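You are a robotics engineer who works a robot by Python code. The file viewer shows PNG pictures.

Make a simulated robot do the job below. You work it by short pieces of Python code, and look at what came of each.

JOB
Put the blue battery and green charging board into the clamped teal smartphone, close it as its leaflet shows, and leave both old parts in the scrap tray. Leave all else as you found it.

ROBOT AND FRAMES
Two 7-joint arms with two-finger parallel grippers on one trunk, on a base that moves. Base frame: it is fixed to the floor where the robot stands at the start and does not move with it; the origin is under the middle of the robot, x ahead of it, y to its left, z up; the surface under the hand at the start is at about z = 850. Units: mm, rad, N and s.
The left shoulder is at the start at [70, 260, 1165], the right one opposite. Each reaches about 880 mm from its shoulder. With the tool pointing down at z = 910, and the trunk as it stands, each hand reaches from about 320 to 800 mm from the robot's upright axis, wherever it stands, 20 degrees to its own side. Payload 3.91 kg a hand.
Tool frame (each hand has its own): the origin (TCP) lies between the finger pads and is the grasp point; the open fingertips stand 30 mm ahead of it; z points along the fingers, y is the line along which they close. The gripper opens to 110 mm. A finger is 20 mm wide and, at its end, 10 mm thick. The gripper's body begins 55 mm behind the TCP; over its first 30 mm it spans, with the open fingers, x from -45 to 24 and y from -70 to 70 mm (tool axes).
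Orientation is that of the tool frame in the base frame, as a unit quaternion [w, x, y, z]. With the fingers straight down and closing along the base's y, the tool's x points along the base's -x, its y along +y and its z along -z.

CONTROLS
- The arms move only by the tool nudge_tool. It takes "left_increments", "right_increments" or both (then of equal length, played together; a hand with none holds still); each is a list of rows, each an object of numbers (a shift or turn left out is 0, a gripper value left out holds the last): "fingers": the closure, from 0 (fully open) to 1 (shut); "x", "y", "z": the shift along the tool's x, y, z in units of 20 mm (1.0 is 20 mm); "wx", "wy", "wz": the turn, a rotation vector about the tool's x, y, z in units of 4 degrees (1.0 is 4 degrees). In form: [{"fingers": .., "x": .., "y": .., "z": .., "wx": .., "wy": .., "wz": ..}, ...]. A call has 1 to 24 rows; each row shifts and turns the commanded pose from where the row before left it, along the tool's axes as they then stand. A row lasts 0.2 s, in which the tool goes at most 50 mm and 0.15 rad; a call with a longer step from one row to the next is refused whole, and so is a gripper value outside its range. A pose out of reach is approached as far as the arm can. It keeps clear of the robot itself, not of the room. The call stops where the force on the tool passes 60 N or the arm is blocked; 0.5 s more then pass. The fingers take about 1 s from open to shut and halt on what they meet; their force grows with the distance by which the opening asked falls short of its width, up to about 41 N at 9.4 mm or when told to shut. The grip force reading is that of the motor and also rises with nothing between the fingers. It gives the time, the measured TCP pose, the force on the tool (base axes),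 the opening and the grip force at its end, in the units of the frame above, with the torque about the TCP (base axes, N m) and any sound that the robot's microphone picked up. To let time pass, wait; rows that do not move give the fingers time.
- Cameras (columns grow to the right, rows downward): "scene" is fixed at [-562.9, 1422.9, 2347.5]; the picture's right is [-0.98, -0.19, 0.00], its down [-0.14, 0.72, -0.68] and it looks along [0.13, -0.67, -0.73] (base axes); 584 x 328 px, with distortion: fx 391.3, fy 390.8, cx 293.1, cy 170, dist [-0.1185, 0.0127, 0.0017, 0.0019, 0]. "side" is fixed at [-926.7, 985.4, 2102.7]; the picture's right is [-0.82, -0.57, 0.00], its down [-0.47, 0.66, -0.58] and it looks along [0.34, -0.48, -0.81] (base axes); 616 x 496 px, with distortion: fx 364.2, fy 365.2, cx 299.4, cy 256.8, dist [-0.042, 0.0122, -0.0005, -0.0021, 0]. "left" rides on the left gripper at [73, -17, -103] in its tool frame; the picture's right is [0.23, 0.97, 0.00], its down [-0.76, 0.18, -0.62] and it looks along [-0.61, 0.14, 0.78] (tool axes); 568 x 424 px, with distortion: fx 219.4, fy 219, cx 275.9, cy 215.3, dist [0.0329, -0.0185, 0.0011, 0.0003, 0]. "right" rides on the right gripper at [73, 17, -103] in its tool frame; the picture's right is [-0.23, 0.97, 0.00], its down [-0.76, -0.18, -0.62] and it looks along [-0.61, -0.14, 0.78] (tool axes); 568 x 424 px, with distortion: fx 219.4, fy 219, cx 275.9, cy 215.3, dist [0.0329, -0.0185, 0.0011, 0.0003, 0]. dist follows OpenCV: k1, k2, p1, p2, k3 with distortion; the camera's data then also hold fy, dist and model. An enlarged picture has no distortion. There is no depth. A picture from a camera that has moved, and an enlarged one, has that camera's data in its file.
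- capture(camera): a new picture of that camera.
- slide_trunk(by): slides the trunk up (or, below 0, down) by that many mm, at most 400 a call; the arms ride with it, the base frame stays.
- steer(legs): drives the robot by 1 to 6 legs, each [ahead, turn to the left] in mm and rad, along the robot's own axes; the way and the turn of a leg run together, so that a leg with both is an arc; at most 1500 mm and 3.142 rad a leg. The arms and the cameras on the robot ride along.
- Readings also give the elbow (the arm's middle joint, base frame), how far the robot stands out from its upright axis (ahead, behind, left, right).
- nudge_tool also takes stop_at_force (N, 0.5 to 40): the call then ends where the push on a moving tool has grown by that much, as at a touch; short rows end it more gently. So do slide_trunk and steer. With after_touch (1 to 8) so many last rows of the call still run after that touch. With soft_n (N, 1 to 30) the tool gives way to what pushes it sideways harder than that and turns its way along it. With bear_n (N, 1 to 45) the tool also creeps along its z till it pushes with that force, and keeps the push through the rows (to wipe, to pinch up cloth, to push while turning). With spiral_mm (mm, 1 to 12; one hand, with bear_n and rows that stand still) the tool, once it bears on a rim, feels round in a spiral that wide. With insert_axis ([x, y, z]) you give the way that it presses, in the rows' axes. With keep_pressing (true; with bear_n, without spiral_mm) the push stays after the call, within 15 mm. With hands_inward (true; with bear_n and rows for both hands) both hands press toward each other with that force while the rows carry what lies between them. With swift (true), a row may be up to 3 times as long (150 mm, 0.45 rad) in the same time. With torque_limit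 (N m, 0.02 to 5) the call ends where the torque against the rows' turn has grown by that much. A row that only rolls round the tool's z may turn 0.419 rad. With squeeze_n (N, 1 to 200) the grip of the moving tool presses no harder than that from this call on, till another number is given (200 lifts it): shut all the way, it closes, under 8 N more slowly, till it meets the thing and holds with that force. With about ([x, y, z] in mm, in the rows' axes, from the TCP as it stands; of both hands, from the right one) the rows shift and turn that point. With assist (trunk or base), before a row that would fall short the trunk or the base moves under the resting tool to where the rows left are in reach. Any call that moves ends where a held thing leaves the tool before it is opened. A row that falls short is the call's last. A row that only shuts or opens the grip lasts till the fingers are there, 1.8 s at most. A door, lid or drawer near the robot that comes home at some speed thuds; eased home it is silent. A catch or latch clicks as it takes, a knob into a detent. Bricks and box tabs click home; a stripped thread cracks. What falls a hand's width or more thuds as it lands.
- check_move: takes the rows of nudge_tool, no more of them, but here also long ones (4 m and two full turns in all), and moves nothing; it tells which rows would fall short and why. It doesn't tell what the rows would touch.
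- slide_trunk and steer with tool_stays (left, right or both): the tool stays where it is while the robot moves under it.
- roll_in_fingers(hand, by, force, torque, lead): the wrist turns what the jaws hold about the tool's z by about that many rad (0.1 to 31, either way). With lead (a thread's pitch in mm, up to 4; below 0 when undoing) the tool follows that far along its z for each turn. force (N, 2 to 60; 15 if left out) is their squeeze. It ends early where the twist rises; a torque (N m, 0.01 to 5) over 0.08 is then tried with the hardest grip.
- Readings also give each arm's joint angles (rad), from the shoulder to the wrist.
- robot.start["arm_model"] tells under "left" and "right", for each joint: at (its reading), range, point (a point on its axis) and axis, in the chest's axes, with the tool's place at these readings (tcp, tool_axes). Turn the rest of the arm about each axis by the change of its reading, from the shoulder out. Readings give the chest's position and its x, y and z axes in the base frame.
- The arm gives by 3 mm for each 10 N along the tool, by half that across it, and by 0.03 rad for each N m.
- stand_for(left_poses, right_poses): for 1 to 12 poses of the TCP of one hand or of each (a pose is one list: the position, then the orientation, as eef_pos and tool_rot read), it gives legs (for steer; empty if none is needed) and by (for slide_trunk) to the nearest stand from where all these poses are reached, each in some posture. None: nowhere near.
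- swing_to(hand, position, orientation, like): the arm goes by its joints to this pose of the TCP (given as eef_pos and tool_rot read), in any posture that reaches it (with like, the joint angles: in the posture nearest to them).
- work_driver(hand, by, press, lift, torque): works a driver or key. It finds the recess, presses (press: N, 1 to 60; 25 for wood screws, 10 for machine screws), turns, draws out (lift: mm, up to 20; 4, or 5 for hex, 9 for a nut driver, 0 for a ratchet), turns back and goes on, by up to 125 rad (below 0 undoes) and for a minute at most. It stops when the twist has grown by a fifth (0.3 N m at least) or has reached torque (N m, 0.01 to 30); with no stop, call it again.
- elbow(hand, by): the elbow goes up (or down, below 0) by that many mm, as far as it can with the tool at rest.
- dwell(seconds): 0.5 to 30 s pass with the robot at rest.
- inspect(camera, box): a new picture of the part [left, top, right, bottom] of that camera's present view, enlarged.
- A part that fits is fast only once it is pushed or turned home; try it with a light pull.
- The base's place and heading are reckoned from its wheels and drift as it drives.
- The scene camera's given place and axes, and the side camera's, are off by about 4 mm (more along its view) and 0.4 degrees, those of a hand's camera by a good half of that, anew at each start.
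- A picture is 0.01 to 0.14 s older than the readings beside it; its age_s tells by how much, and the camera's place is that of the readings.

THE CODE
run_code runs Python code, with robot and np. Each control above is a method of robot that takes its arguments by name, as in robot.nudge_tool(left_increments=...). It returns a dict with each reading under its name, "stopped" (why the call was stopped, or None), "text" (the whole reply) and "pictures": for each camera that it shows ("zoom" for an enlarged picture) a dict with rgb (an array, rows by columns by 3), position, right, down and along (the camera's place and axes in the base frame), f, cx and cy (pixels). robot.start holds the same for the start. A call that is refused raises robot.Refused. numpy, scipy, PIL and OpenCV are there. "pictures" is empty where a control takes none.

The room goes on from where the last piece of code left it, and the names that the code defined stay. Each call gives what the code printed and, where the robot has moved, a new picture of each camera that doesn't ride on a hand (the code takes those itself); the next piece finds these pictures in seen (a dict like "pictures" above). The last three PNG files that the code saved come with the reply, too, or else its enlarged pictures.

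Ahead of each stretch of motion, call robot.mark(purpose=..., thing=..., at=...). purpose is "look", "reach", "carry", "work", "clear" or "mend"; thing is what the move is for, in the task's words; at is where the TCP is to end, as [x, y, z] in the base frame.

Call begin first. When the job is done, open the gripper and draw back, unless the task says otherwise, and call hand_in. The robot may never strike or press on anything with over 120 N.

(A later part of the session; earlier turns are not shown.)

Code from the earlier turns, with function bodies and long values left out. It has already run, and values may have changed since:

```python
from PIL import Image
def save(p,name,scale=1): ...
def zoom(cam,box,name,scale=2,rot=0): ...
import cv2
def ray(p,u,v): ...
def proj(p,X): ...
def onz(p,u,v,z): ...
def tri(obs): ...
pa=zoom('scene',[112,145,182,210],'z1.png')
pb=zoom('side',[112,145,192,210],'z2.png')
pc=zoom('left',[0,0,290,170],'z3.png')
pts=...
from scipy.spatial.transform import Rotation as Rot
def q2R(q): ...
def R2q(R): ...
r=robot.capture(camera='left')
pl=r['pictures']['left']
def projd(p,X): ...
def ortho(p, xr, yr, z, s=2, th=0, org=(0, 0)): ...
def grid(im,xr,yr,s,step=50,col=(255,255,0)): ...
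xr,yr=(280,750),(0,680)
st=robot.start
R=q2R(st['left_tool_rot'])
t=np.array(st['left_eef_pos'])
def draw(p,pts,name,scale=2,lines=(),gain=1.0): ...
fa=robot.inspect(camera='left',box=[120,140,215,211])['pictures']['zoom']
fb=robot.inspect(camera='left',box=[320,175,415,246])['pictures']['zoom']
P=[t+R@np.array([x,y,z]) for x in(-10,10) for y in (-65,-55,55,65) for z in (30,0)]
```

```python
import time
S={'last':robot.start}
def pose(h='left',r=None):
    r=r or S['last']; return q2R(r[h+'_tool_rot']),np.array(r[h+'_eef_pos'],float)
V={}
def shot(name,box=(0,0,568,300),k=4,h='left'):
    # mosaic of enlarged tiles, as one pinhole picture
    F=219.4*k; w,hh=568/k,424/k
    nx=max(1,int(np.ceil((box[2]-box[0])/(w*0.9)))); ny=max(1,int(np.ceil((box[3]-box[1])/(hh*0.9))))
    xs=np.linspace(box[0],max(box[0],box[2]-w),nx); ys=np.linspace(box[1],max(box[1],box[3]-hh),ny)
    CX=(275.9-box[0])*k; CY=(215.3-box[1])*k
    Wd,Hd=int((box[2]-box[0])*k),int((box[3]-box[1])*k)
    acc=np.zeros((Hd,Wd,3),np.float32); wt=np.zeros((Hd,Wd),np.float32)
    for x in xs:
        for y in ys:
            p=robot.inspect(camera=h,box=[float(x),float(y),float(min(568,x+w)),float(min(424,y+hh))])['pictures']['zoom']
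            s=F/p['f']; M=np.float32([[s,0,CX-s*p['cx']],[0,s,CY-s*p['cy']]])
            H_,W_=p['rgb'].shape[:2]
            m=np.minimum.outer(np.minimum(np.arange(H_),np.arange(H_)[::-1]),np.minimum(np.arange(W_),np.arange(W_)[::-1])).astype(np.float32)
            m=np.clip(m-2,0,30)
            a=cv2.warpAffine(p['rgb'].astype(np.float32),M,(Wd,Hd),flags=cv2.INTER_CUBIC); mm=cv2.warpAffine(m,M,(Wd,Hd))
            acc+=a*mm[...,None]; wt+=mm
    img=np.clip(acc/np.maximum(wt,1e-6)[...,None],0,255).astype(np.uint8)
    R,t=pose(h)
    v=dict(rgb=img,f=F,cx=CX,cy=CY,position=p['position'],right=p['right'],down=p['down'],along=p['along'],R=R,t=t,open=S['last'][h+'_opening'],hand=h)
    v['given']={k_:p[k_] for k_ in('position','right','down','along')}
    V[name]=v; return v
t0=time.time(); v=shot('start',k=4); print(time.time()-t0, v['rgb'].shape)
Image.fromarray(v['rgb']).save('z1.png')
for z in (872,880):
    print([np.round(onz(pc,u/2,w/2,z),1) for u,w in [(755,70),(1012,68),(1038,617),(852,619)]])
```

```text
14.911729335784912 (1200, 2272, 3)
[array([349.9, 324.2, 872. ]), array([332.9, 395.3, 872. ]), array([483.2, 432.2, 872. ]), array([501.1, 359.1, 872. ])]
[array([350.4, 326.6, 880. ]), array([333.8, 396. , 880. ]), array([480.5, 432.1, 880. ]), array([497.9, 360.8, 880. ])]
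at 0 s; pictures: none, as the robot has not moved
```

View /workdir/runs/start0/z1.png

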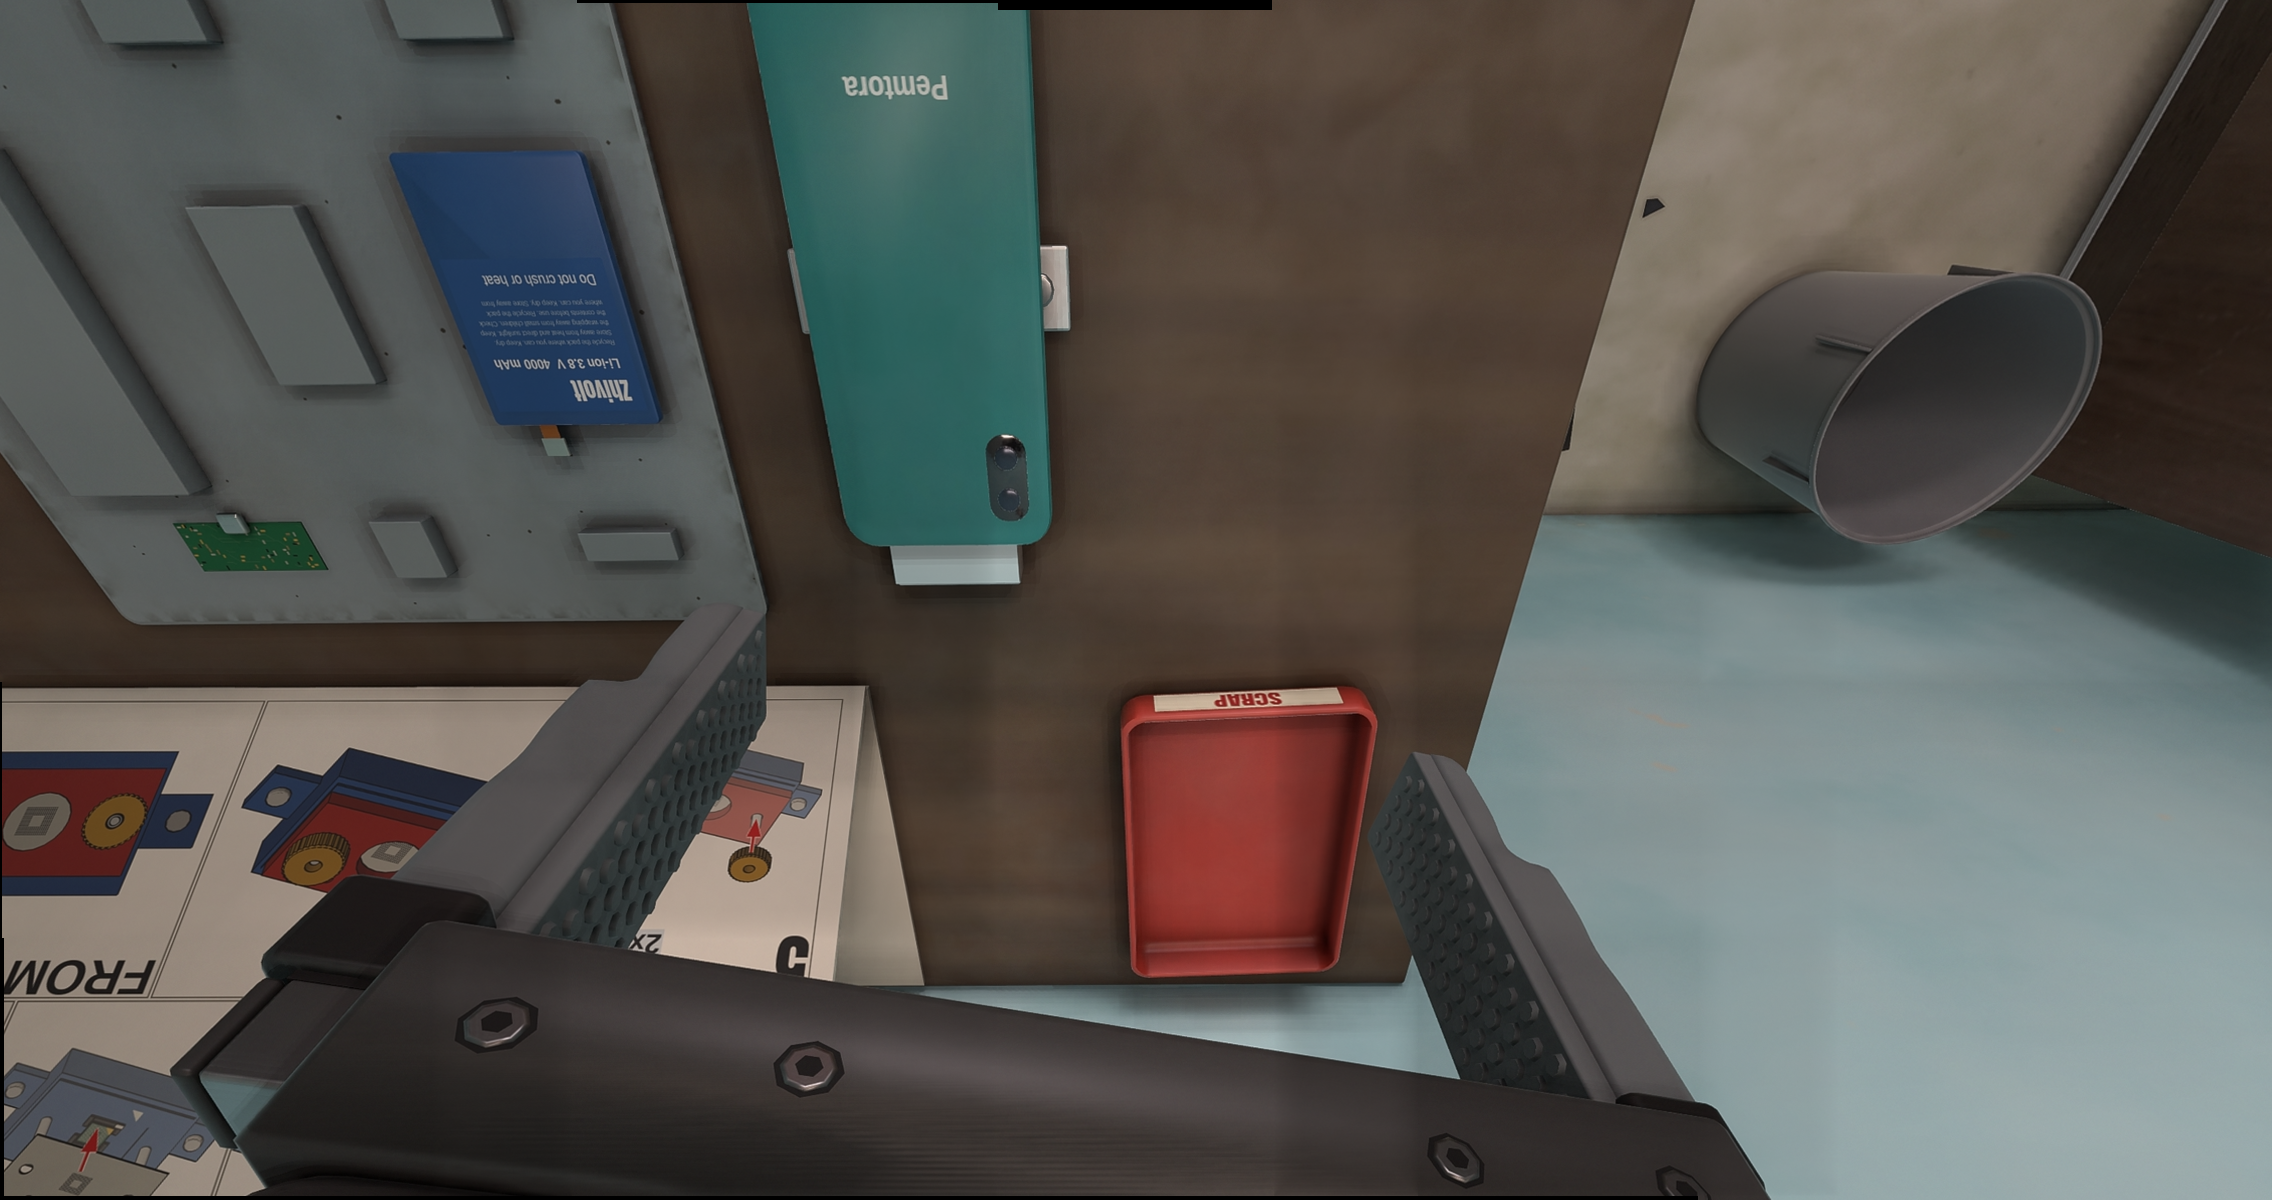

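```python
R0=np.diag([-1.,1.,-1.])
def Rz(a): return Rot.from_euler('z',a,degrees=True).as_matrix()
def Ryaw(a): return Rz(a)@R0
def rows_between(Ra,ta,poses,fing=None):
    rows=[]
    for i,(Rb,tb) in enumerate(poses):
        d=Ra.T@(tb-ta)/20; w=Rot.from_matrix(Ra.T@Rb).as_rotvec()/np.radians(4)
        row=dict(x=float(d[0]),y=float(d[1]),z=float(d[2]),wx=float(w[0]),wy=float(w[1]),wz=float(w[2]))
        if fing is not None and fing[i] is not None: row['fingers']=float(fing[i])
        rows.append(row); Ra,ta=Rb,tb
    return rows
TH=13.4
Ra,ta=pose()
way=[(416,378,990),(416,378,900),(416,378,960),(500,85,960),(500,85,895),(500,85,950),(558,135,895),(545,192,895),(520,272,895),(380,238,895),(400,158,895),(445,252,895),(600,545,950),(600,545,895)]
rows=rows_between(Ra,ta,[(Ryaw(TH),np.array(w,float)) for w in way])
r=robot.check_move(left_increments=rows); print(r)
```

```text
{'stopped': None, 'text': 'left hand would fall short: row 4, 5, 6, 7, 8, 9, 10, 11, 12, 13 (row 4: joint 7 at its end (1 is at the shoulder); short by 289.0 mm and 0.0 rad; another posture of the arm reaches the last pose; with assist the robot looks for a place from which the rows are in reach)', 'left hand would fall short': 'row 4, 5, 6, 7, 8, 9, 10, 11, 12, 13 (row 4: joint 7 at its end (1 is at the shoulder); short by 289.0 mm and 0.0 rad; another posture of the arm reaches the last pose; with assist the robot looks for a place from which the rows are in reach)', 'pictures': {}}
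at 0 s; pictures: scene, side
```

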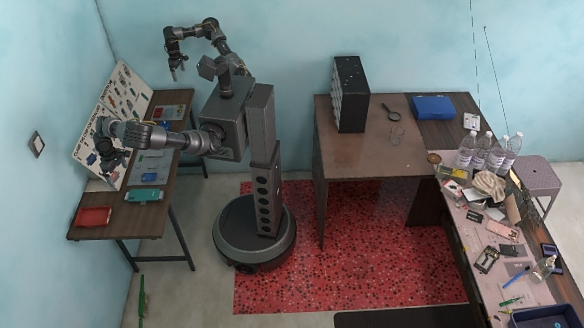

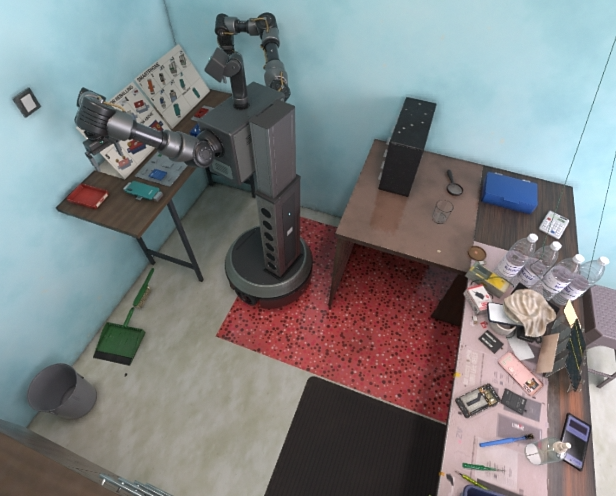

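```python
from scipy.optimize import least_squares
AM=robot.start['arm_model']
def fk(q,h='left',chest=np.array([0.8,0,1165.1])):
    m=AM[h]; R=np.eye(3); t=np.zeros(3); pts=[]
    for i in range(7):
        a=np.array(m['axis'][i]);a=a/np.linalg.norm(a); p=np.array(m['point'][i])
        pts.append(R@p+t+chest)
        Ri=Rot.from_rotvec(a*(q[i]-m['at'][i])).as_matrix()
        t=R@(p-Ri@p)+t; R=R@Ri
    return R@np.array(m['tool_axes']).T, R@np.array(m['tcp'])+t+chest, pts
def ik(R,t,q0,h='left',chest=np.array([0.8,0,1165.1]),w=0.3):
    rg=np.array(AM[h]['range'])
    def f(q):
        Rq,tq,_=fk(q,h,chest)
        return np.r_[tq-t,300*Rot.from_matrix(Rq@R.T).as_rotvec(),w*(q-q0)]
    s=least_squares(f,np.clip(q0,rg[:,0]+.021,rg[:,1]-.021),bounds=(rg[:,0]+.02,rg[:,1]-.02))
    return s.x,np.linalg.norm(s.fun[:6])
q0=np.array(robot.start['left_joint angles'])
rng=np.random.default_rng(0); rg=np.array(AM['left']['range'])
for w in [(416,378,900),(500,85,895),(558,135,895),(600,545,895)]:
    print(w)
    sols=[]
    for i in range(25):
        q,e=ik(Ryaw(TH),np.array(w,float),rng.uniform(rg[:,0],rg[:,1]) if i else q0)
        if e<1: sols.append(np.r_[q,fk(q)[2][3]])
    for s in sorted(sols,key=lambda s:s[6]): print('  ',np.round(s[:7],2),np.round(s[7:]))
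```

```text
(416, 378, 900)
   [-0.96  2.27  0.63  2.19 -0.99  0.07  2.96] [ 297.  537. 1292.]
   [ 2.19  0.86 -2.55  2.19 -0.97  0.07  2.96] [ 298.  534. 1297.]
   [-0.89  2.35  0.48  2.19 -0.86  0.07  2.97] [ 302.  521. 1316.]
   [-0.88  2.37  0.44  2.19 -0.83  0.08  2.97] [ 304.  516. 1321.]
   [-0.84  2.44  0.32  2.19 -0.7   0.08  2.98] [ 310.  496. 1342.]
(500, 85, 895)
(558, 135, 895)
   [ 2.05  0.06 -2.55  1.65 -0.61  0.42 -2.93] [ 418.  265. 1318.]
(600, 545, 895)
   [ 1.64  0.24  1.8   0.75  1.45  0.23 -2.34] [ 430.  380. 1182.]
   [ 1.66  0.74 -1.88  0.75 -1.45  0.22  1.82] [ 369.  494. 1182.]
   [ 1.66  0.74 -1.88  0.75 -1.45  0.22  1.82] [ 369.  494. 1182.]
   [ 1.85  0.71 -2.43  0.97 -1.1   0.55  2.11] [ 366.  490. 1225.]
   [ 1.85  0.7  -2.44  0.97 -1.09  0.55  2.11] [ 366.  490. 1226.]
at 0 s; pictures: none, as the robot has not moved
```

```python
v=V['start']
c,s=np.cos(np.radians(TH)),np.sin(np.radians(TH))
EX=np.array([c,s,0]);EY=np.array([-s,c,0])
def onplane(p,u,w,n,d):
    r_=ray(p,u,w); return p['position']+r_*(d-n@p['position'])/(n@r_)
B=onz(v,866,686,850); print(B,B@EX,B@EY, onz(v,5,688,850)@EX)
Cc=onplane(v,834,978,EY,B@EY); print(Cc,Cc@EX,np.degrees(np.arctan2(Cc@EX-B@EX,Cc[2]-850)))
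print('support',onz(v,924,984,850)@EX,onz(v,924,984,850)@EY)
print('board',[np.round([onz(v,a,b,862)@EX,onz(v,a,b,862)@EY],1) for a,b in [(174,523),(302,522),(328,569),(204,571)]])
for w in [(416,378,900),(500,85,895),(558,135,895),(380,238,895),(400,158,895),(600,545,895)]:
    q,e=ik(Ryaw(TH+180),np.array(w,float),np.r_[q0[:6],0]); print(w,np.round(q,2),round(e,2),np.round(fk(q)[2][3]))
pz=zoom('scene',[85,130,145,190],'z1.png'); pz2=zoom('scene',[155,35,205,85],'z2.png')
R,t=pose()
draw(pz,[t+R@np.array(a) for a in [(73,-17,-103),(0,55,30),(0,-55,30),(100,-17,-103),(100,-17,-133),(0,0,-103)]],'z1.png')
```

```text
[570.11532454 364.43912799 850.        ] 639.0524393700753 222.39456157590413 638.4798545727834
[634.99190032 379.89490847 962.31064886] 705.7446520781592 30.702651265963127
support 827.3116557108227 222.97587700472664
board [array([564.2, -22.9]), array([564. ,  25.5]), array([581.9,  25.4]), array([582.5, -23.4])]
(416, 378, 900) [-0.87  2.38  0.42  2.19 -0.81  0.08 -0.17] 0.0 [ 305.  513. 1325.]
(500, 85, 895) [-1.13  2.55  1.02  2.13 -0.89  0.11  0.16] 135.23 [ 374.  451. 1290.]
(558, 135, 895) [-1.13  2.55  0.97  1.97 -0.89  0.16  0.01] 118.44 [ 375.  451. 1288.]
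(380, 238, 895) [-1.13  2.55  0.9   2.39 -1.01 -0.03  0.33] 11.19 [ 375.  452. 1287.]
(400, 158, 895) [-1.13  2.55  1.    2.35 -0.97  0.03  0.33] 67.7 [ 374.  451. 1289.]
(600, 545, 895) [-1.13  2.55  0.18  1.16 -0.55  0.72 -0.63] 3.66 [ 370.  468. 1272.]
5.23 times; it has an f, cx and cy of its own
6.12 times; it has an f, cx and cy of its own
at 0 s; pictures: z2.png, z1.png
```

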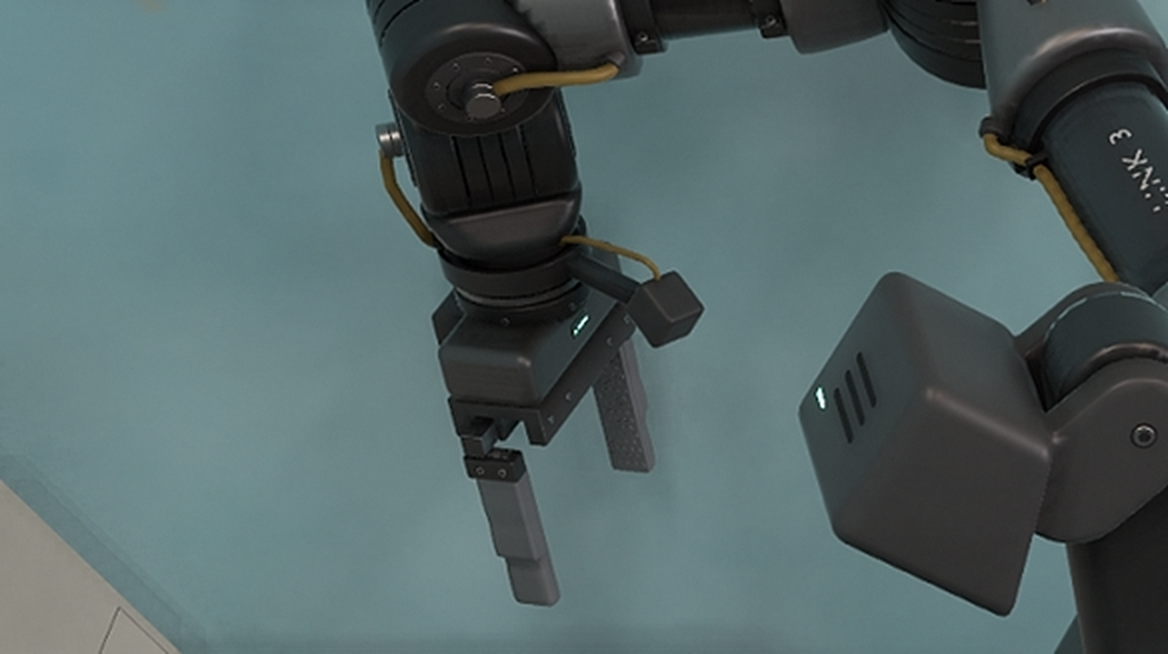

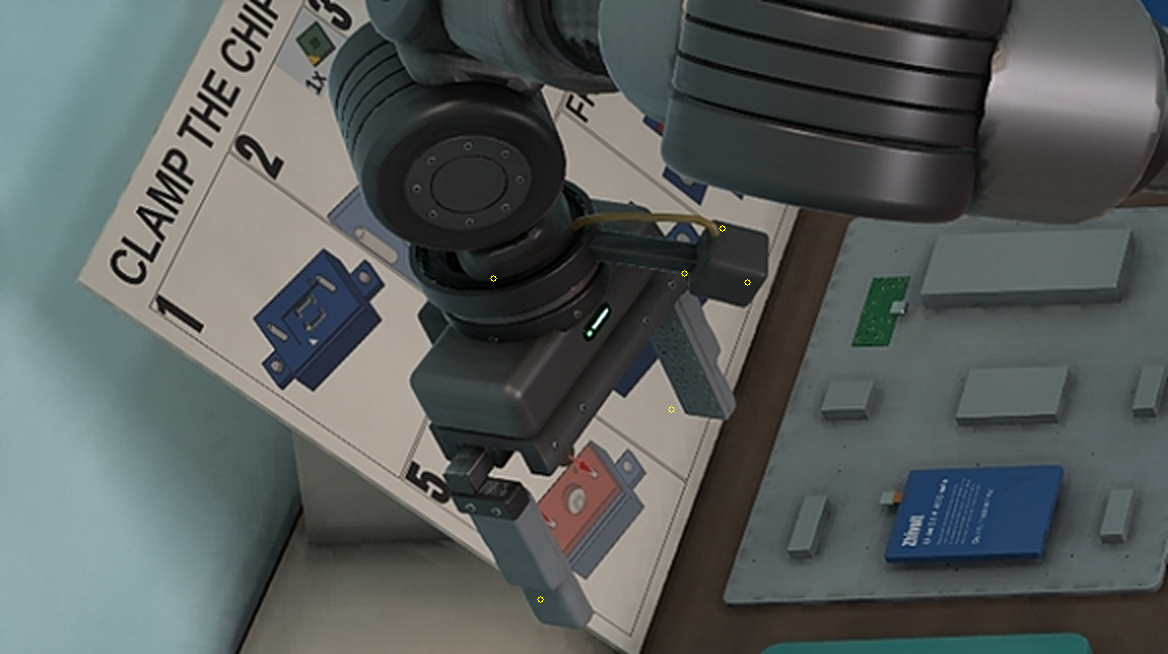

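```python
T=[(416,378,900),(500,85,895),(558,135,895),(380,238,895),(600,545,895)]
def margin(q): return np.min(np.minimum(q-rg[:,0],rg[:,1]-q))
def best(R,t,qi,chest):
    mid=rg.mean(1); half=(rg[:,1]-rg[:,0])/2
    def f(q):
        Rq,tq,_=fk(q,'left',chest)
        m=np.minimum(q-rg[:,0],rg[:,1]-q)
        return np.r_[tq-t,300*Rot.from_matrix(Rq@R.T).as_rotvec(),2*np.exp(-m/0.25)]
    s=least_squares(f,np.clip(qi,rg[:,0]+.021,rg[:,1]-.021),bounds=(rg[:,0]+.02,rg[:,1]-.02),max_nfev=80)
    return s.x,np.linalg.norm(s.fun[:6])
for dz in (-100,0,100,200,260):
    ch=np.array([0.8,0,1165.1+dz]); print('dz',dz)
    for fam,qi in (('A',np.r_[q0[:6],0]),('B',np.array([2.1,.6,-2.2,1.9,-1,.2,0])),('C',np.array([1.6,.3,1.8,1.5,1.2,.2,2]))):
        print('  ',fam,[ (round(margin(q),2) if e<1 else -round(e)) for q,e in (best(Ryaw(TH+180),np.array(w,float),qi,ch) for w in T)])
P=[list(w)+R2q(Ryaw(TH+180)) for w in T]
print(robot.stand_for(left_poses=[[float(a) for a in p] for p in P])['text'])
P=[list(w)+R2q(Ryaw(TH)) for w in T]
print(robot.stand_for(left_poses=[[float(a) for a in p] for p in P])['text'])
```

```text
dz -100
   A [np.float64(0.27), -112, -96, np.float64(0.05), np.float64(0.04)]
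   B [np.float64(0.21), np.float64(0.46), np.float64(0.39), np.float64(0.09), np.float64(0.12)]
   C [np.float64(0.17), -118, -63, -37, np.float64(0.33)]
dz 0
   A [np.float64(0.24), -135, -118, -11, -4]
   B [np.float64(0.27), np.float64(0.44), np.float64(0.41), np.float64(0.13), np.float64(0.25)]
   C [np.float64(0.19), -124, -68, -35, np.float64(0.36)]
dz 100
   A [np.float64(0.02), -179, -163, -65, -62]
   B [np.float64(0.36), np.float64(0.43), np.float64(0.42), np.float64(0.27), np.float64(0.36)]
   C [np.float64(0.19), -117, -61, -34, np.float64(0.37)]
dz 200
   A [-85, -239, -225, -139, -139]
   B [np.float64(0.47), np.float64(0.44), np.float64(0.45), np.float64(0.43), np.float64(0.25)]
   C [np.float64(0.18), -95, -42, -32, -1]
dz 260
   A [-142, -281, -268, -190, -189]
   B [np.float64(0.55), np.float64(0.45), np.float64(0.47), np.float64(0.49), -9]
   C [np.float64(0.19), -76, -25, -27, -21]
legs: [[0.0, 0.785], [106.1, 0.0], [0.0, -0.785]]
by: 100.0
legs: [[0.0, 0.785], [106.1, 0.0], [0.0, -0.785]]
by: -200.0
at 0 s; pictures: scene, side
```

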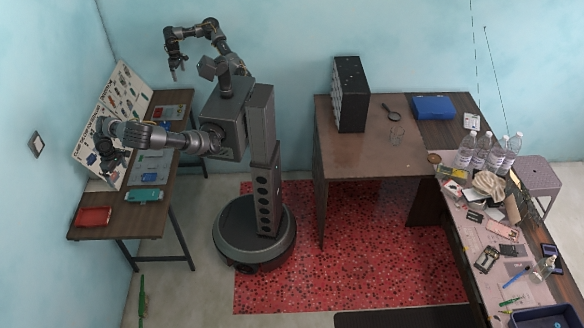

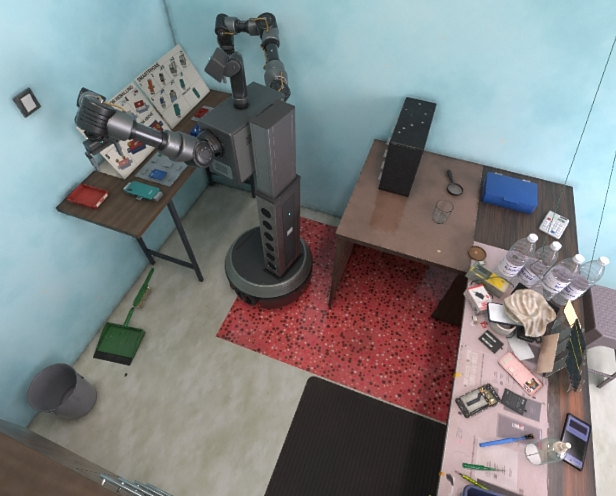

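```python
ch=np.array([0.8,0,1265.1])
for zt in (1010,1060):
    qB,e=best(Ryaw(TH+180),np.array([416,378,zt],float),np.array([2.1,.6,-2.2,1.9,-1,.2,0]),ch); print(np.round(qB,2),e)
    for a in np.linspace(0,1,11):
        R,t,pts=fk(q0+(qB-q0)*a,'left',ch); print(round(a,1),np.round(t),np.round(R[:,2],2),'elbow',np.round(pts[3]),'wrist',np.round(pts[5]))
for w in T:
    q,e=best(Ryaw(TH+180),np.array(w,float),qB,ch); print(w,np.round(q,2),np.round(fk(q,'left',ch)[2][3]))
```

```text
[ 2.06  0.96 -2.25  2.19 -1.2   0.07 -0.19] 0.008162654998185335
0.0 [ 445.  443. 1199.] [ 0.  0. -1.] elbow [ 208.  508. 1518.] wrist [ 446.  443. 1389.]
0.1 [ 401.  517. 1195.] [ 0.07 -0.03 -1.  ] elbow [ 138.  551. 1500.] wrist [ 388.  523. 1384.]
0.2 [ 360.  557. 1161.] [ 0.12 -0.11 -0.99] elbow [  83.  587. 1458.] wrist [ 337.  577. 1349.]
0.3 [ 334.  562. 1111.] [ 0.15 -0.21 -0.97] elbow [  52.  614. 1402.] wrist [ 306.  602. 1295.]
0.4 [ 328.  538. 1058.] [ 0.15 -0.32 -0.94] elbow [  49.  631. 1342.] wrist [ 300.  598. 1236.]
0.5 [ 338.  493. 1015.] [ 0.12 -0.41 -0.91] elbow [  70.  639. 1290.] wrist [ 315.  571. 1187.]
0.6 [355. 441. 988.] [ 0.07 -0.46 -0.89] elbow [ 112.  637. 1256.] wrist [ 343.  528. 1156.]
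0.7 [372. 394. 976.] [ 0.   -0.44 -0.9 ] elbow [ 165.  627. 1245.] wrist [ 372.  478. 1146.]
0.8 [387. 363. 975.] [-0.04 -0.36 -0.93] elbow [ 218.  610. 1260.] wrist [ 395.  432. 1152.]
0.9 [401. 357. 986.] [-0.05 -0.21 -0.98] elbow [ 262.  586. 1300.] wrist [ 410.  397. 1171.]
1.0 [ 416.  378. 1010.] [-0. -0. -1.] elbow [ 288.  557. 1359.] wrist [ 416.  378. 1200.]
[ 2.23  0.95 -2.28  2.21 -1.23  0.2  -0.18] 0.009499026166864252
0.0 [ 445.  443. 1199.] [ 0.  0. -1.] elbow [ 208.  508. 1518.] wrist [ 446.  443. 1389.]
0.1 [ 399.  516. 1198.] [ 0.07 -0.04 -1.  ] elbow [ 134.  551. 1500.] wrist [ 385.  524. 1388.]
0.2 [ 357.  553. 1168.] [ 0.13 -0.13 -0.98] elbow [  77.  587. 1458.] wrist [ 333.  578. 1355.]
0.3 [ 333.  555. 1120.] [ 0.16 -0.25 -0.96] elbow [  46.  614. 1399.] wrist [ 303.  601. 1301.]
0.4 [ 331.  527. 1071.] [ 0.16 -0.37 -0.92] elbow [  45.  632. 1339.] wrist [ 300.  596. 1245.]
0.5 [ 344.  479. 1034.] [ 0.13 -0.46 -0.88] elbow [  70.  639. 1288.] wrist [ 320.  567. 1201.]
0.6 [ 363.  426. 1014.] [ 0.07 -0.51 -0.86] elbow [ 116.  637. 1258.] wrist [ 350.  523. 1177.]
0.7 [ 380.  380. 1009.] [-0.   -0.49 -0.87] elbow [ 170.  626. 1255.] wrist [ 380.  473. 1175.]
0.8 [ 393.  353. 1014.] [-0.05 -0.39 -0.92] elbow [ 222.  608. 1280.] wrist [ 403.  427. 1189.]
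0.9 [ 405.  352. 1030.] [-0.05 -0.22 -0.97] elbow [ 259.  584. 1329.] wrist [ 414.  394. 1215.]
1.0 [ 416.  378. 1060.] [-0. -0. -1.] elbow [ 272.  554. 1395.] wrist [ 416.  378. 1250.]
(416, 378, 900) [ 1.68  0.96 -2.14  2.05 -1.11 -0.16 -0.3 ] [ 309.  556. 1274.]
(500, 85, 895) [ 1.65  0.13 -2.11  1.65 -1.03  0.04  0.17] [ 449.  282. 1280.]
(558, 135, 895) [ 1.64  0.2  -2.12  1.46 -1.04  0.12 -0.07] [ 447.  311. 1274.]
(380, 238, 895) [ 1.64  0.57 -2.16  2.24 -1.08 -0.28  0.24] [ 403.  443. 1273.]
(600, 545, 895) [ 1.54  0.69 -2.16  0.76 -1.11  0.41 -1.17] [ 378.  481. 1239.]
at 0 s; pictures: none, as the robot has not moved
```

```python
def show(r,h='left'):
    R,t=pose(h,r); e=Rot.from_matrix(R@Ryaw(TH+180).T).as_rotvec(degrees=True)
    print('t',r['time'],'pos',t,'tab',np.round([t@EX,t@EY],2),'rot',np.round(e,2),'F',r[h+'_contact_force'],'M',r[h+'_moment'],'open',r[h+'_opening'],'grip',r[h+'_grip_force'],'stop',r['stopped'])
    known=('stopped','text','time','pictures','trunk travel','robot x','stands out','chest','left_','right_')
    for k in r:
        if not k.startswith(known): print('   ',k,':',r[k])
def keep(r):
    S['last']=r; show(r); return r
robot.mark(purpose='reach',thing='back cover of the teal smartphone',at=[416,378,1010])
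r=keep(robot.slide_trunk(by=100)); print(r['text'])
shot('up',box=(0,0,430,220),k=4)
r=keep(robot.swing_to(hand='left',position=[416,378,1010],orientation=[float(a) for a in R2q(Ryaw(TH+180))],like=[2.06,0.96,-2.25,2.19,-1.2,0.07,-0.19])); print(r['text'])
v=shot('h1',k=4)
def view(v,name='z1.png',scale=None,gain=1.2,box=None):
    a=np.clip(v['rgb'].astype(float)*gain,0,255).astype(np.uint8)
    if box: a=a[box[1]:box[3],box[0]:box[2]]
    scale=scale or min(1,1400/a.shape[1])
    Image.fromarray(cv2.resize(a,None,fx=scale,fy=scale,interpolation=cv2.INTER_AREA if scale<1 else cv2.INTER_CUBIC)).save(name)
view(v,scale=0.6)
```

```text
t 1.8 pos [ 446.1  443.3 1199.2] tab [536.69 327.85] rot [1.700e-01 2.000e-02 1.666e+02] F [0.1, -0.2, 0.1] M [0.0, 0.02, 0.0] open 110.1 grip 0.0 stop None
time: 1.8
left_eef_pos: [446.1, 443.3, 1199.2]
left_tool_rot: [-0.001, 0.0, 1.0, 0.0]
left_contact_force: [0.1, -0.2, 0.1]
left_moment: [0.0, 0.02, 0.0]
left_opening: 110.1
left_grip_force: 0.0
left_joint angles: [-0.396, 2.402, 0.368, 1.922, -1.105, 0.635, 2.403]
left_elbow: [205.6, 506.6, 1515.0]
right_eef_pos: [542.4, -453.6, 1141.9]
right_tool_rot: [-0.001, 0.0, 1.0, -0.001]
right_contact_force: [0.6, 0.1, 0.3]
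right_moment: [-0.01, 0.03, 0.01]
right_opening: 110.0
right_grip_force: 0.1
right_joint angles: [2.197, 0.801, -2.204, 1.471, -1.461, 0.433, 2.126]
right_elbow: [307.9, -515.7, 1415.1]
trunk travel left (down, up): [-775.0, 165.0]
robot x, y, heading: [-0.5, -1.9, -0.003]
stands out: [596.0, 284.0, 590.0, 596.0]
chest position: [1.5, 0.2, 1263.7]
chest axes: [[1.0, 0.0, -0.0007], [0.0, 1.0, -0.0001], [0.0007, 0.0001, 1.0]]
t 7.0 pos [ 416.1  378.9 1010.3] tab [492.58 272.15] rot [-0.01  0.11  0.04] F [-0.1, 0.6, 0.2] M [-0.02, 0.01, 0.03] open 110.1 grip 0.0 stop None
time: 7.0
left_eef_pos: [416.1, 378.9, 1010.3]
left_tool_rot: [0.0, 0.993, 0.117, -0.001]
left_contact_force: [-0.1, 0.6, 0.2]
left_moment: [-0.02, 0.01, 0.03]
left_opening: 110.1
left_grip_force: 0.0
left_joint angles: [2.033, 0.977, -2.194, 2.185, -1.239, 0.079, -0.195]
left_elbow: [283.9, 560.2, 1351.8]
right_eef_pos: [541.6, -453.8, 1142.8]
right_tool_rot: [-0.001, 0.0, 1.0, -0.001]
right_contact_force: [-0.8, 0.9, -0.4]
right_moment: [0.03, -0.01, 0.0]
right_opening: 110.0
right_grip_force: 0.1
right_joint angles: [2.196, 0.803, -2.197, 1.468, -1.47, 0.431, 2.122]
right_elbow: [307.3, -516.4, 1413.3]
trunk travel left (down, up): [-775.0, 165.0]
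robot x, y, heading: [-0.5, -1.9, -0.003]
stands out: [595.0, 284.0, 638.0, 596.0]
chest position: [-0.2, -0.1, 1262.8]
chest axes: [[1.0, 0.0, 0.0], [0.0, 1.0, -0.0001], [0.0, 0.0001, 1.0]]
at 7 s; pictures: scene, side, z1.png
```

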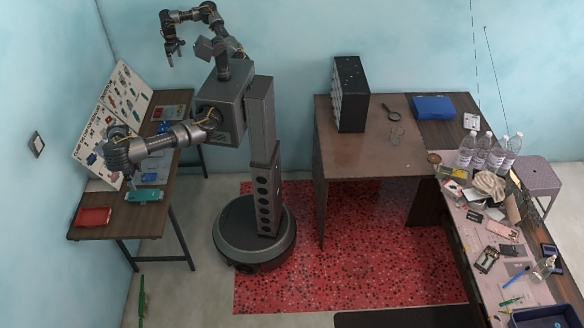

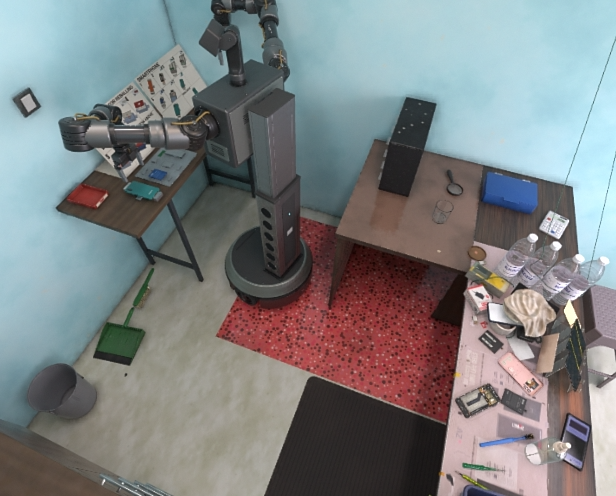

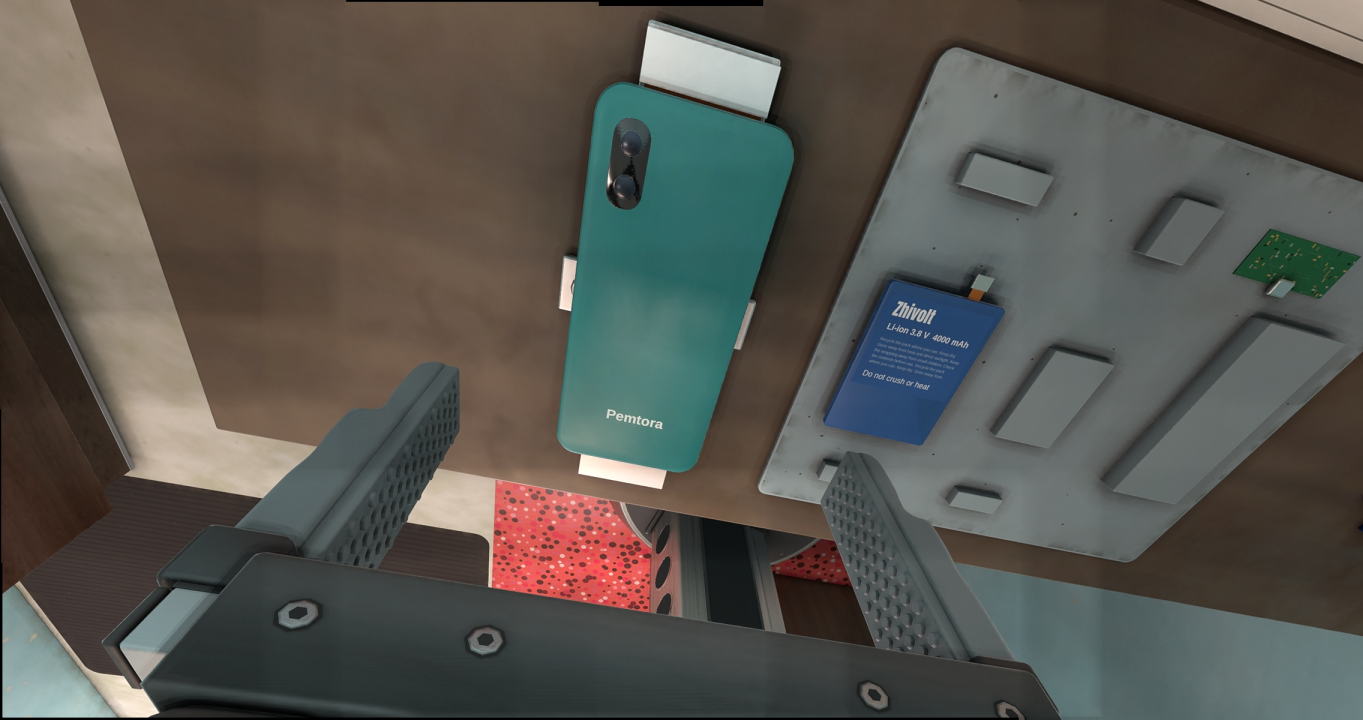

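```python
for n,v in V.items():
    g=v['given']; print(n,np.round(v['R'].T@(g['position']-v['t']),2),np.round(v['R'].T@g['right'],4),np.round(v['R'].T@g['along'],4))
THr=np.radians(TH)
def W(a,b,z): return a*EX+b*EY+np.array([0,0,z])
def Tb(X): X=np.asarray(X); return np.stack([X@EX,X@EY,X[...,2]],-1)
def orthoT(v,xr,yr,z,s): return ortho(v,xr,yr,z,s,THr)
xr,yr=(380,630),(-90,330)
ims=[grid(orthoT(V[n],xr,yr,865,3),xr,yr,3) for n in ('start','up','h1')]
for i,im in enumerate(ims): Image.fromarray(im).save(f'z{i+1}.png')
```

```text
start [  74.5  -17.6 -100.6] [0.2272 0.9739 0.0012] [-0.6065  0.1404  0.7825]
up [ 74.6  -17.6  -99.95] [2.275e-01 9.737e-01 8.000e-04] [-0.6081  0.1414  0.7812]
h1 [  72.76  -16.21 -100.64] [0.2268 0.974  0.0018] [-0.6075  0.14    0.7819]
at 7 s; pictures: z1.png, z2.png, z3.png
```

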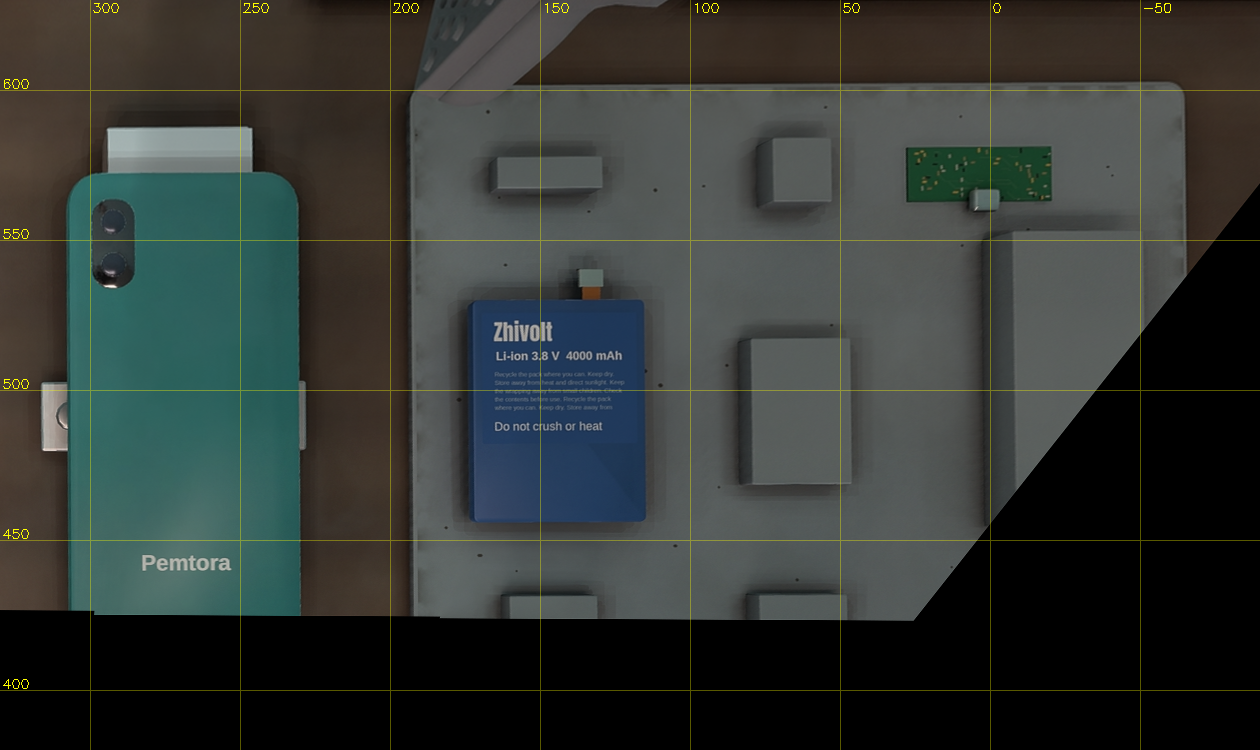

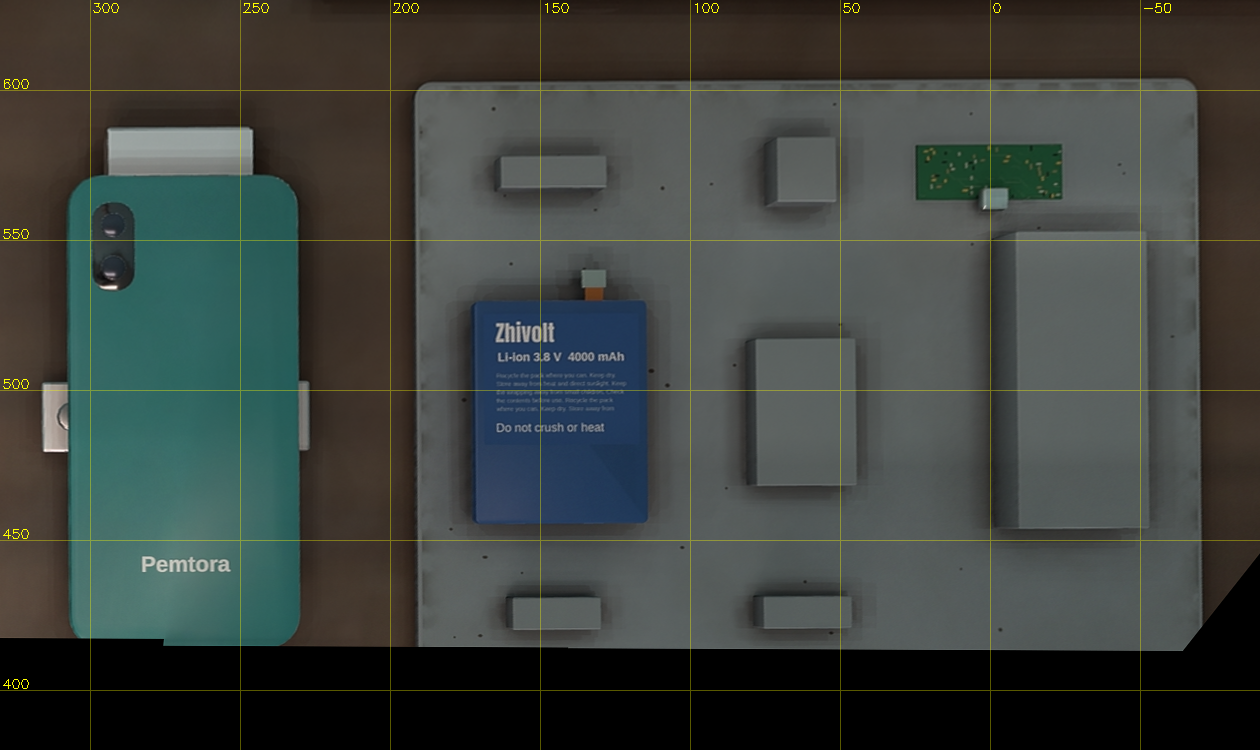

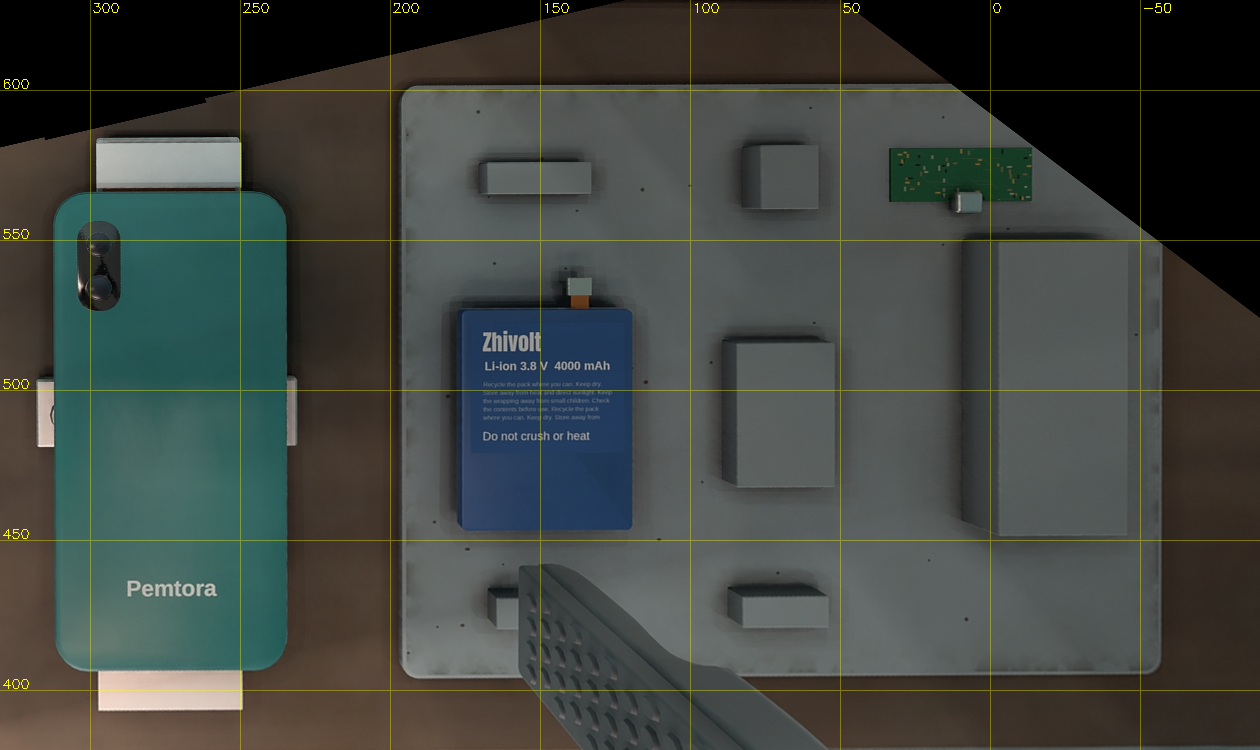

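```python
from scipy import ndimage as ndi
def patch(v,X,half,s,ch=None):
    a,b,z=Tb(X)
    im=orthoT(v,(a-half,a+half),(b-half,b+half),z,s).astype(np.float32)
    return im.mean(2)
def subpk(m):
    i,j=np.unravel_index(np.argmax(m),m.shape)
    if i in(0,m.shape[0]-1) or j in(0,m.shape[1]-1): return None
    di=(m[i-1,j]-m[i+1,j])/(2*(m[i-1,j]-2*m[i,j]+m[i+1,j])); dj=(m[i,j-1]-m[i,j+1])/(2*(m[i,j-1]-2*m[i,j]+m[i,j+1]))
    return i+di,j+dj,m[i,j]
def match(va,vb,X,half=3,search=8,s=8,guess=(0,0),blur=1.5):
    A=ndi.gaussian_filter(patch(va,X,half,s),blur); Xb=X+W(guess[0],guess[1],0); B=ndi.gaussian_filter(patch(vb,Xb,half+search,s),blur)
    if A.std()<0.5 or (B==0).mean()>0.3: return None
    m=cv2.matchTemplate(B,A,cv2.TM_CCOEFF_NORMED); k=subpk(m)
    if k is None: return None
    return Xb+W(search-k[0]/s,search-k[1]/s,0),k[2]
# seeds from the 'up' top view (pixels at 3 px/mm, z=865)
def seed(v,u,w,z,z0=865,xr=(380,630),yr=(-90,330),s=3):
    X=W(xr[1]-w/s,yr[1]-u/s,z0); uv=projd(v,X); return onz(v,uv[0],uv[1],z)
seeds=[(493,108,853),(834,104,853),(971,113,853),(662,188,853),(711,184,853),(511,264,853),(595,210,853),(667,385,853),(734,365,853),(726,488,853),(682,547,853),(485,557,853),(480,635,853),(1000,629,853),(961,569,853),(1172,336,853),(805,581,853),(451,529,853),
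 (505,333,867),(545,333,867),(510,357,867),(560,357,867),(612,357,867),(505,427,867),(550,427,867),(592,427,867),
 (152,564,878),(185,565,878),(220,566,878),(932,157,856),(965,160,856),(1025,160,856),(940,187,856),(1035,187,856)]
TR=[]
for u,w,z in seeds:
    X=seed(V['up'],u,w,z); tr={'up':projd(V['up'],X)}; sc=[]
    for n,g in(('start',(0,0)),('h1',(-1.5,3.5))):
        m=match(V['up'],V[n],X,half=2.5 if z==853 else 4,search=4,guess=g)
        if m and m[1]>0.7: tr[n]=projd(V[n],m[0]); sc.append((np.round(Tb(m[0]-X)[:2],2),round(float(m[1]),2)))
    print(np.round(Tb(X),1),sc)
    if len(tr)>1: TR.append(dict(obs=tr,X=X,z=z))
```

```text
[597.7 161.2 853. ] [(array([0.12, 0.6 ]), 0.99), (array([-3.34,  3.86]), 0.99)]
[599.1  44.4 853. ] [(array([0.11, 0.84]), 0.99), (array([-3.51,  4.48]), 0.96)]
[596.   -2.5 853. ] [(array([0.12, 0.91]), 0.99), (array([-3.57,  4.86]), 0.96)]
[570.3 103.3 853. ] [(array([0.23, 0.67]), 0.99), (array([-3.36,  4.33]), 0.99)]
[571.7  86.5 853. ] [(array([0.21, 0.72]), 0.98), (array([-3.38,  4.44]), 0.96)]
[544.3 155.  853. ] [(array([0.31, 0.54]), 0.97), (array([-3.25,  4.17]), 0.99)]
[562.8 126.2 853. ] [(array([0.29, 0.65]), 0.95), (array([-3.33,  4.23]), 0.91)]
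[502.8 101.6 853. ] [(array([0.36, 0.57]), 0.99), (array([-3.13,  4.81]), 0.98)]
[509.7  78.6 853. ] [(array([0.36, 0.62]), 0.99), (array([-3.15,  4.93]), 0.97)]
[467.6  81.4 853. ] [(array([0.43, 0.57]), 0.97), (array([-2.84,  5.27]), 0.94)]
[447.4  96.4 853. ] [(array([0.46, 0.53]), 0.99), (array([-2.66,  5.28]), 0.99)]
[443.9 163.9 853. ] [(array([0.49, 0.44]), 0.99), (array([-2.66,  4.7 ]), 0.96)]
[417.2 165.6 853. ] [(array([-2.44,  4.82]), 0.96)]
[419.3 -12.5 853. ] [(array([-2.31,  6.8 ]), 0.98)]
[439.8   0.9 853. ] [(array([-2.54,  6.4 ]), 0.97)]
[519.6 -71.4 853. ] [(array([-3.27,  6.35]), 0.94)]
[435.7  54.3 853. ] [(array([0.51, 0.54]), 0.97), (array([-2.52,  5.8 ]), 0.98)]
[453.5 175.6 853. ] [(array([0.46, 0.47]), 0.9), (array([-2.78,  4.59]), 0.93)]
[518.8 162.4 867. ] [(array([0.24, 0.85]), 0.99), (array([-2.4 ,  4.58]), 0.98)]
[518.8 149.1 867. ] [(array([0.23, 0.89]), 1.0), (array([-2.4 ,  4.71]), 0.99)]
[510.8 160.8 867. ] [(array([0.25, 0.84]), 0.99), (array([-2.33,  4.62]), 0.97)]
[510.8 144.2 867. ] [(array([0.28, 0.89]), 0.99), (array([-2.31,  4.81]), 0.97)]
[510.8 126.9 867. ] [(array([0.27, 0.94]), 0.98), (array([-2.34,  5.02]), 0.97)]
[487.6 162.4 867. ] [(array([0.37, 0.8 ]), 0.98), (array([-2.06,  4.75]), 0.97)]
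[487.6 147.5 867. ] [(array([0.36, 0.86]), 0.99), (array([-2.08,  4.94]), 0.97)]
[487.6 133.6 867. ] [(array([0.36, 0.9 ]), 0.99), (array([-2.07,  5.1 ]), 0.97)]
[442.6 280.8 878. ] [(array([0.6 , 0.37]), 1.0), (array([-1.69,  3.63]), 0.99)]
[442.3 270.1 878. ] [(array([0.6, 0.4]), 0.99), (array([-1.68,  3.73]), 0.99)]
[441.9 258.8 878. ] [(array([0.58, 0.43]), 0.99), (array([-1.69,  3.83]), 0.99)]
[580.1  12.9 856. ] [(array([-0.03,  1.29]), 0.98), (array([-3.05,  5.61]), 0.96)]
[579.1   1.7 856. ] [(array([0.03, 1.33]), 0.99), (array([-3.06,  5.76]), 0.97)]
[579.1 -18.7 856. ] [(array([0.05, 1.38]), 0.98), (array([-3.06,  6.01]), 0.95)]
[569.9  10.2 856. ] [(array([0.07, 1.27]), 0.98), (array([-2.96,  5.71]), 0.96)]
[569.9 -22.1 856. ] [(array([0.11, 1.38]), 0.97), (array([-2.98,  6.15]), 0.95)]
at 7 s; pictures: none, as the robot has not moved
```

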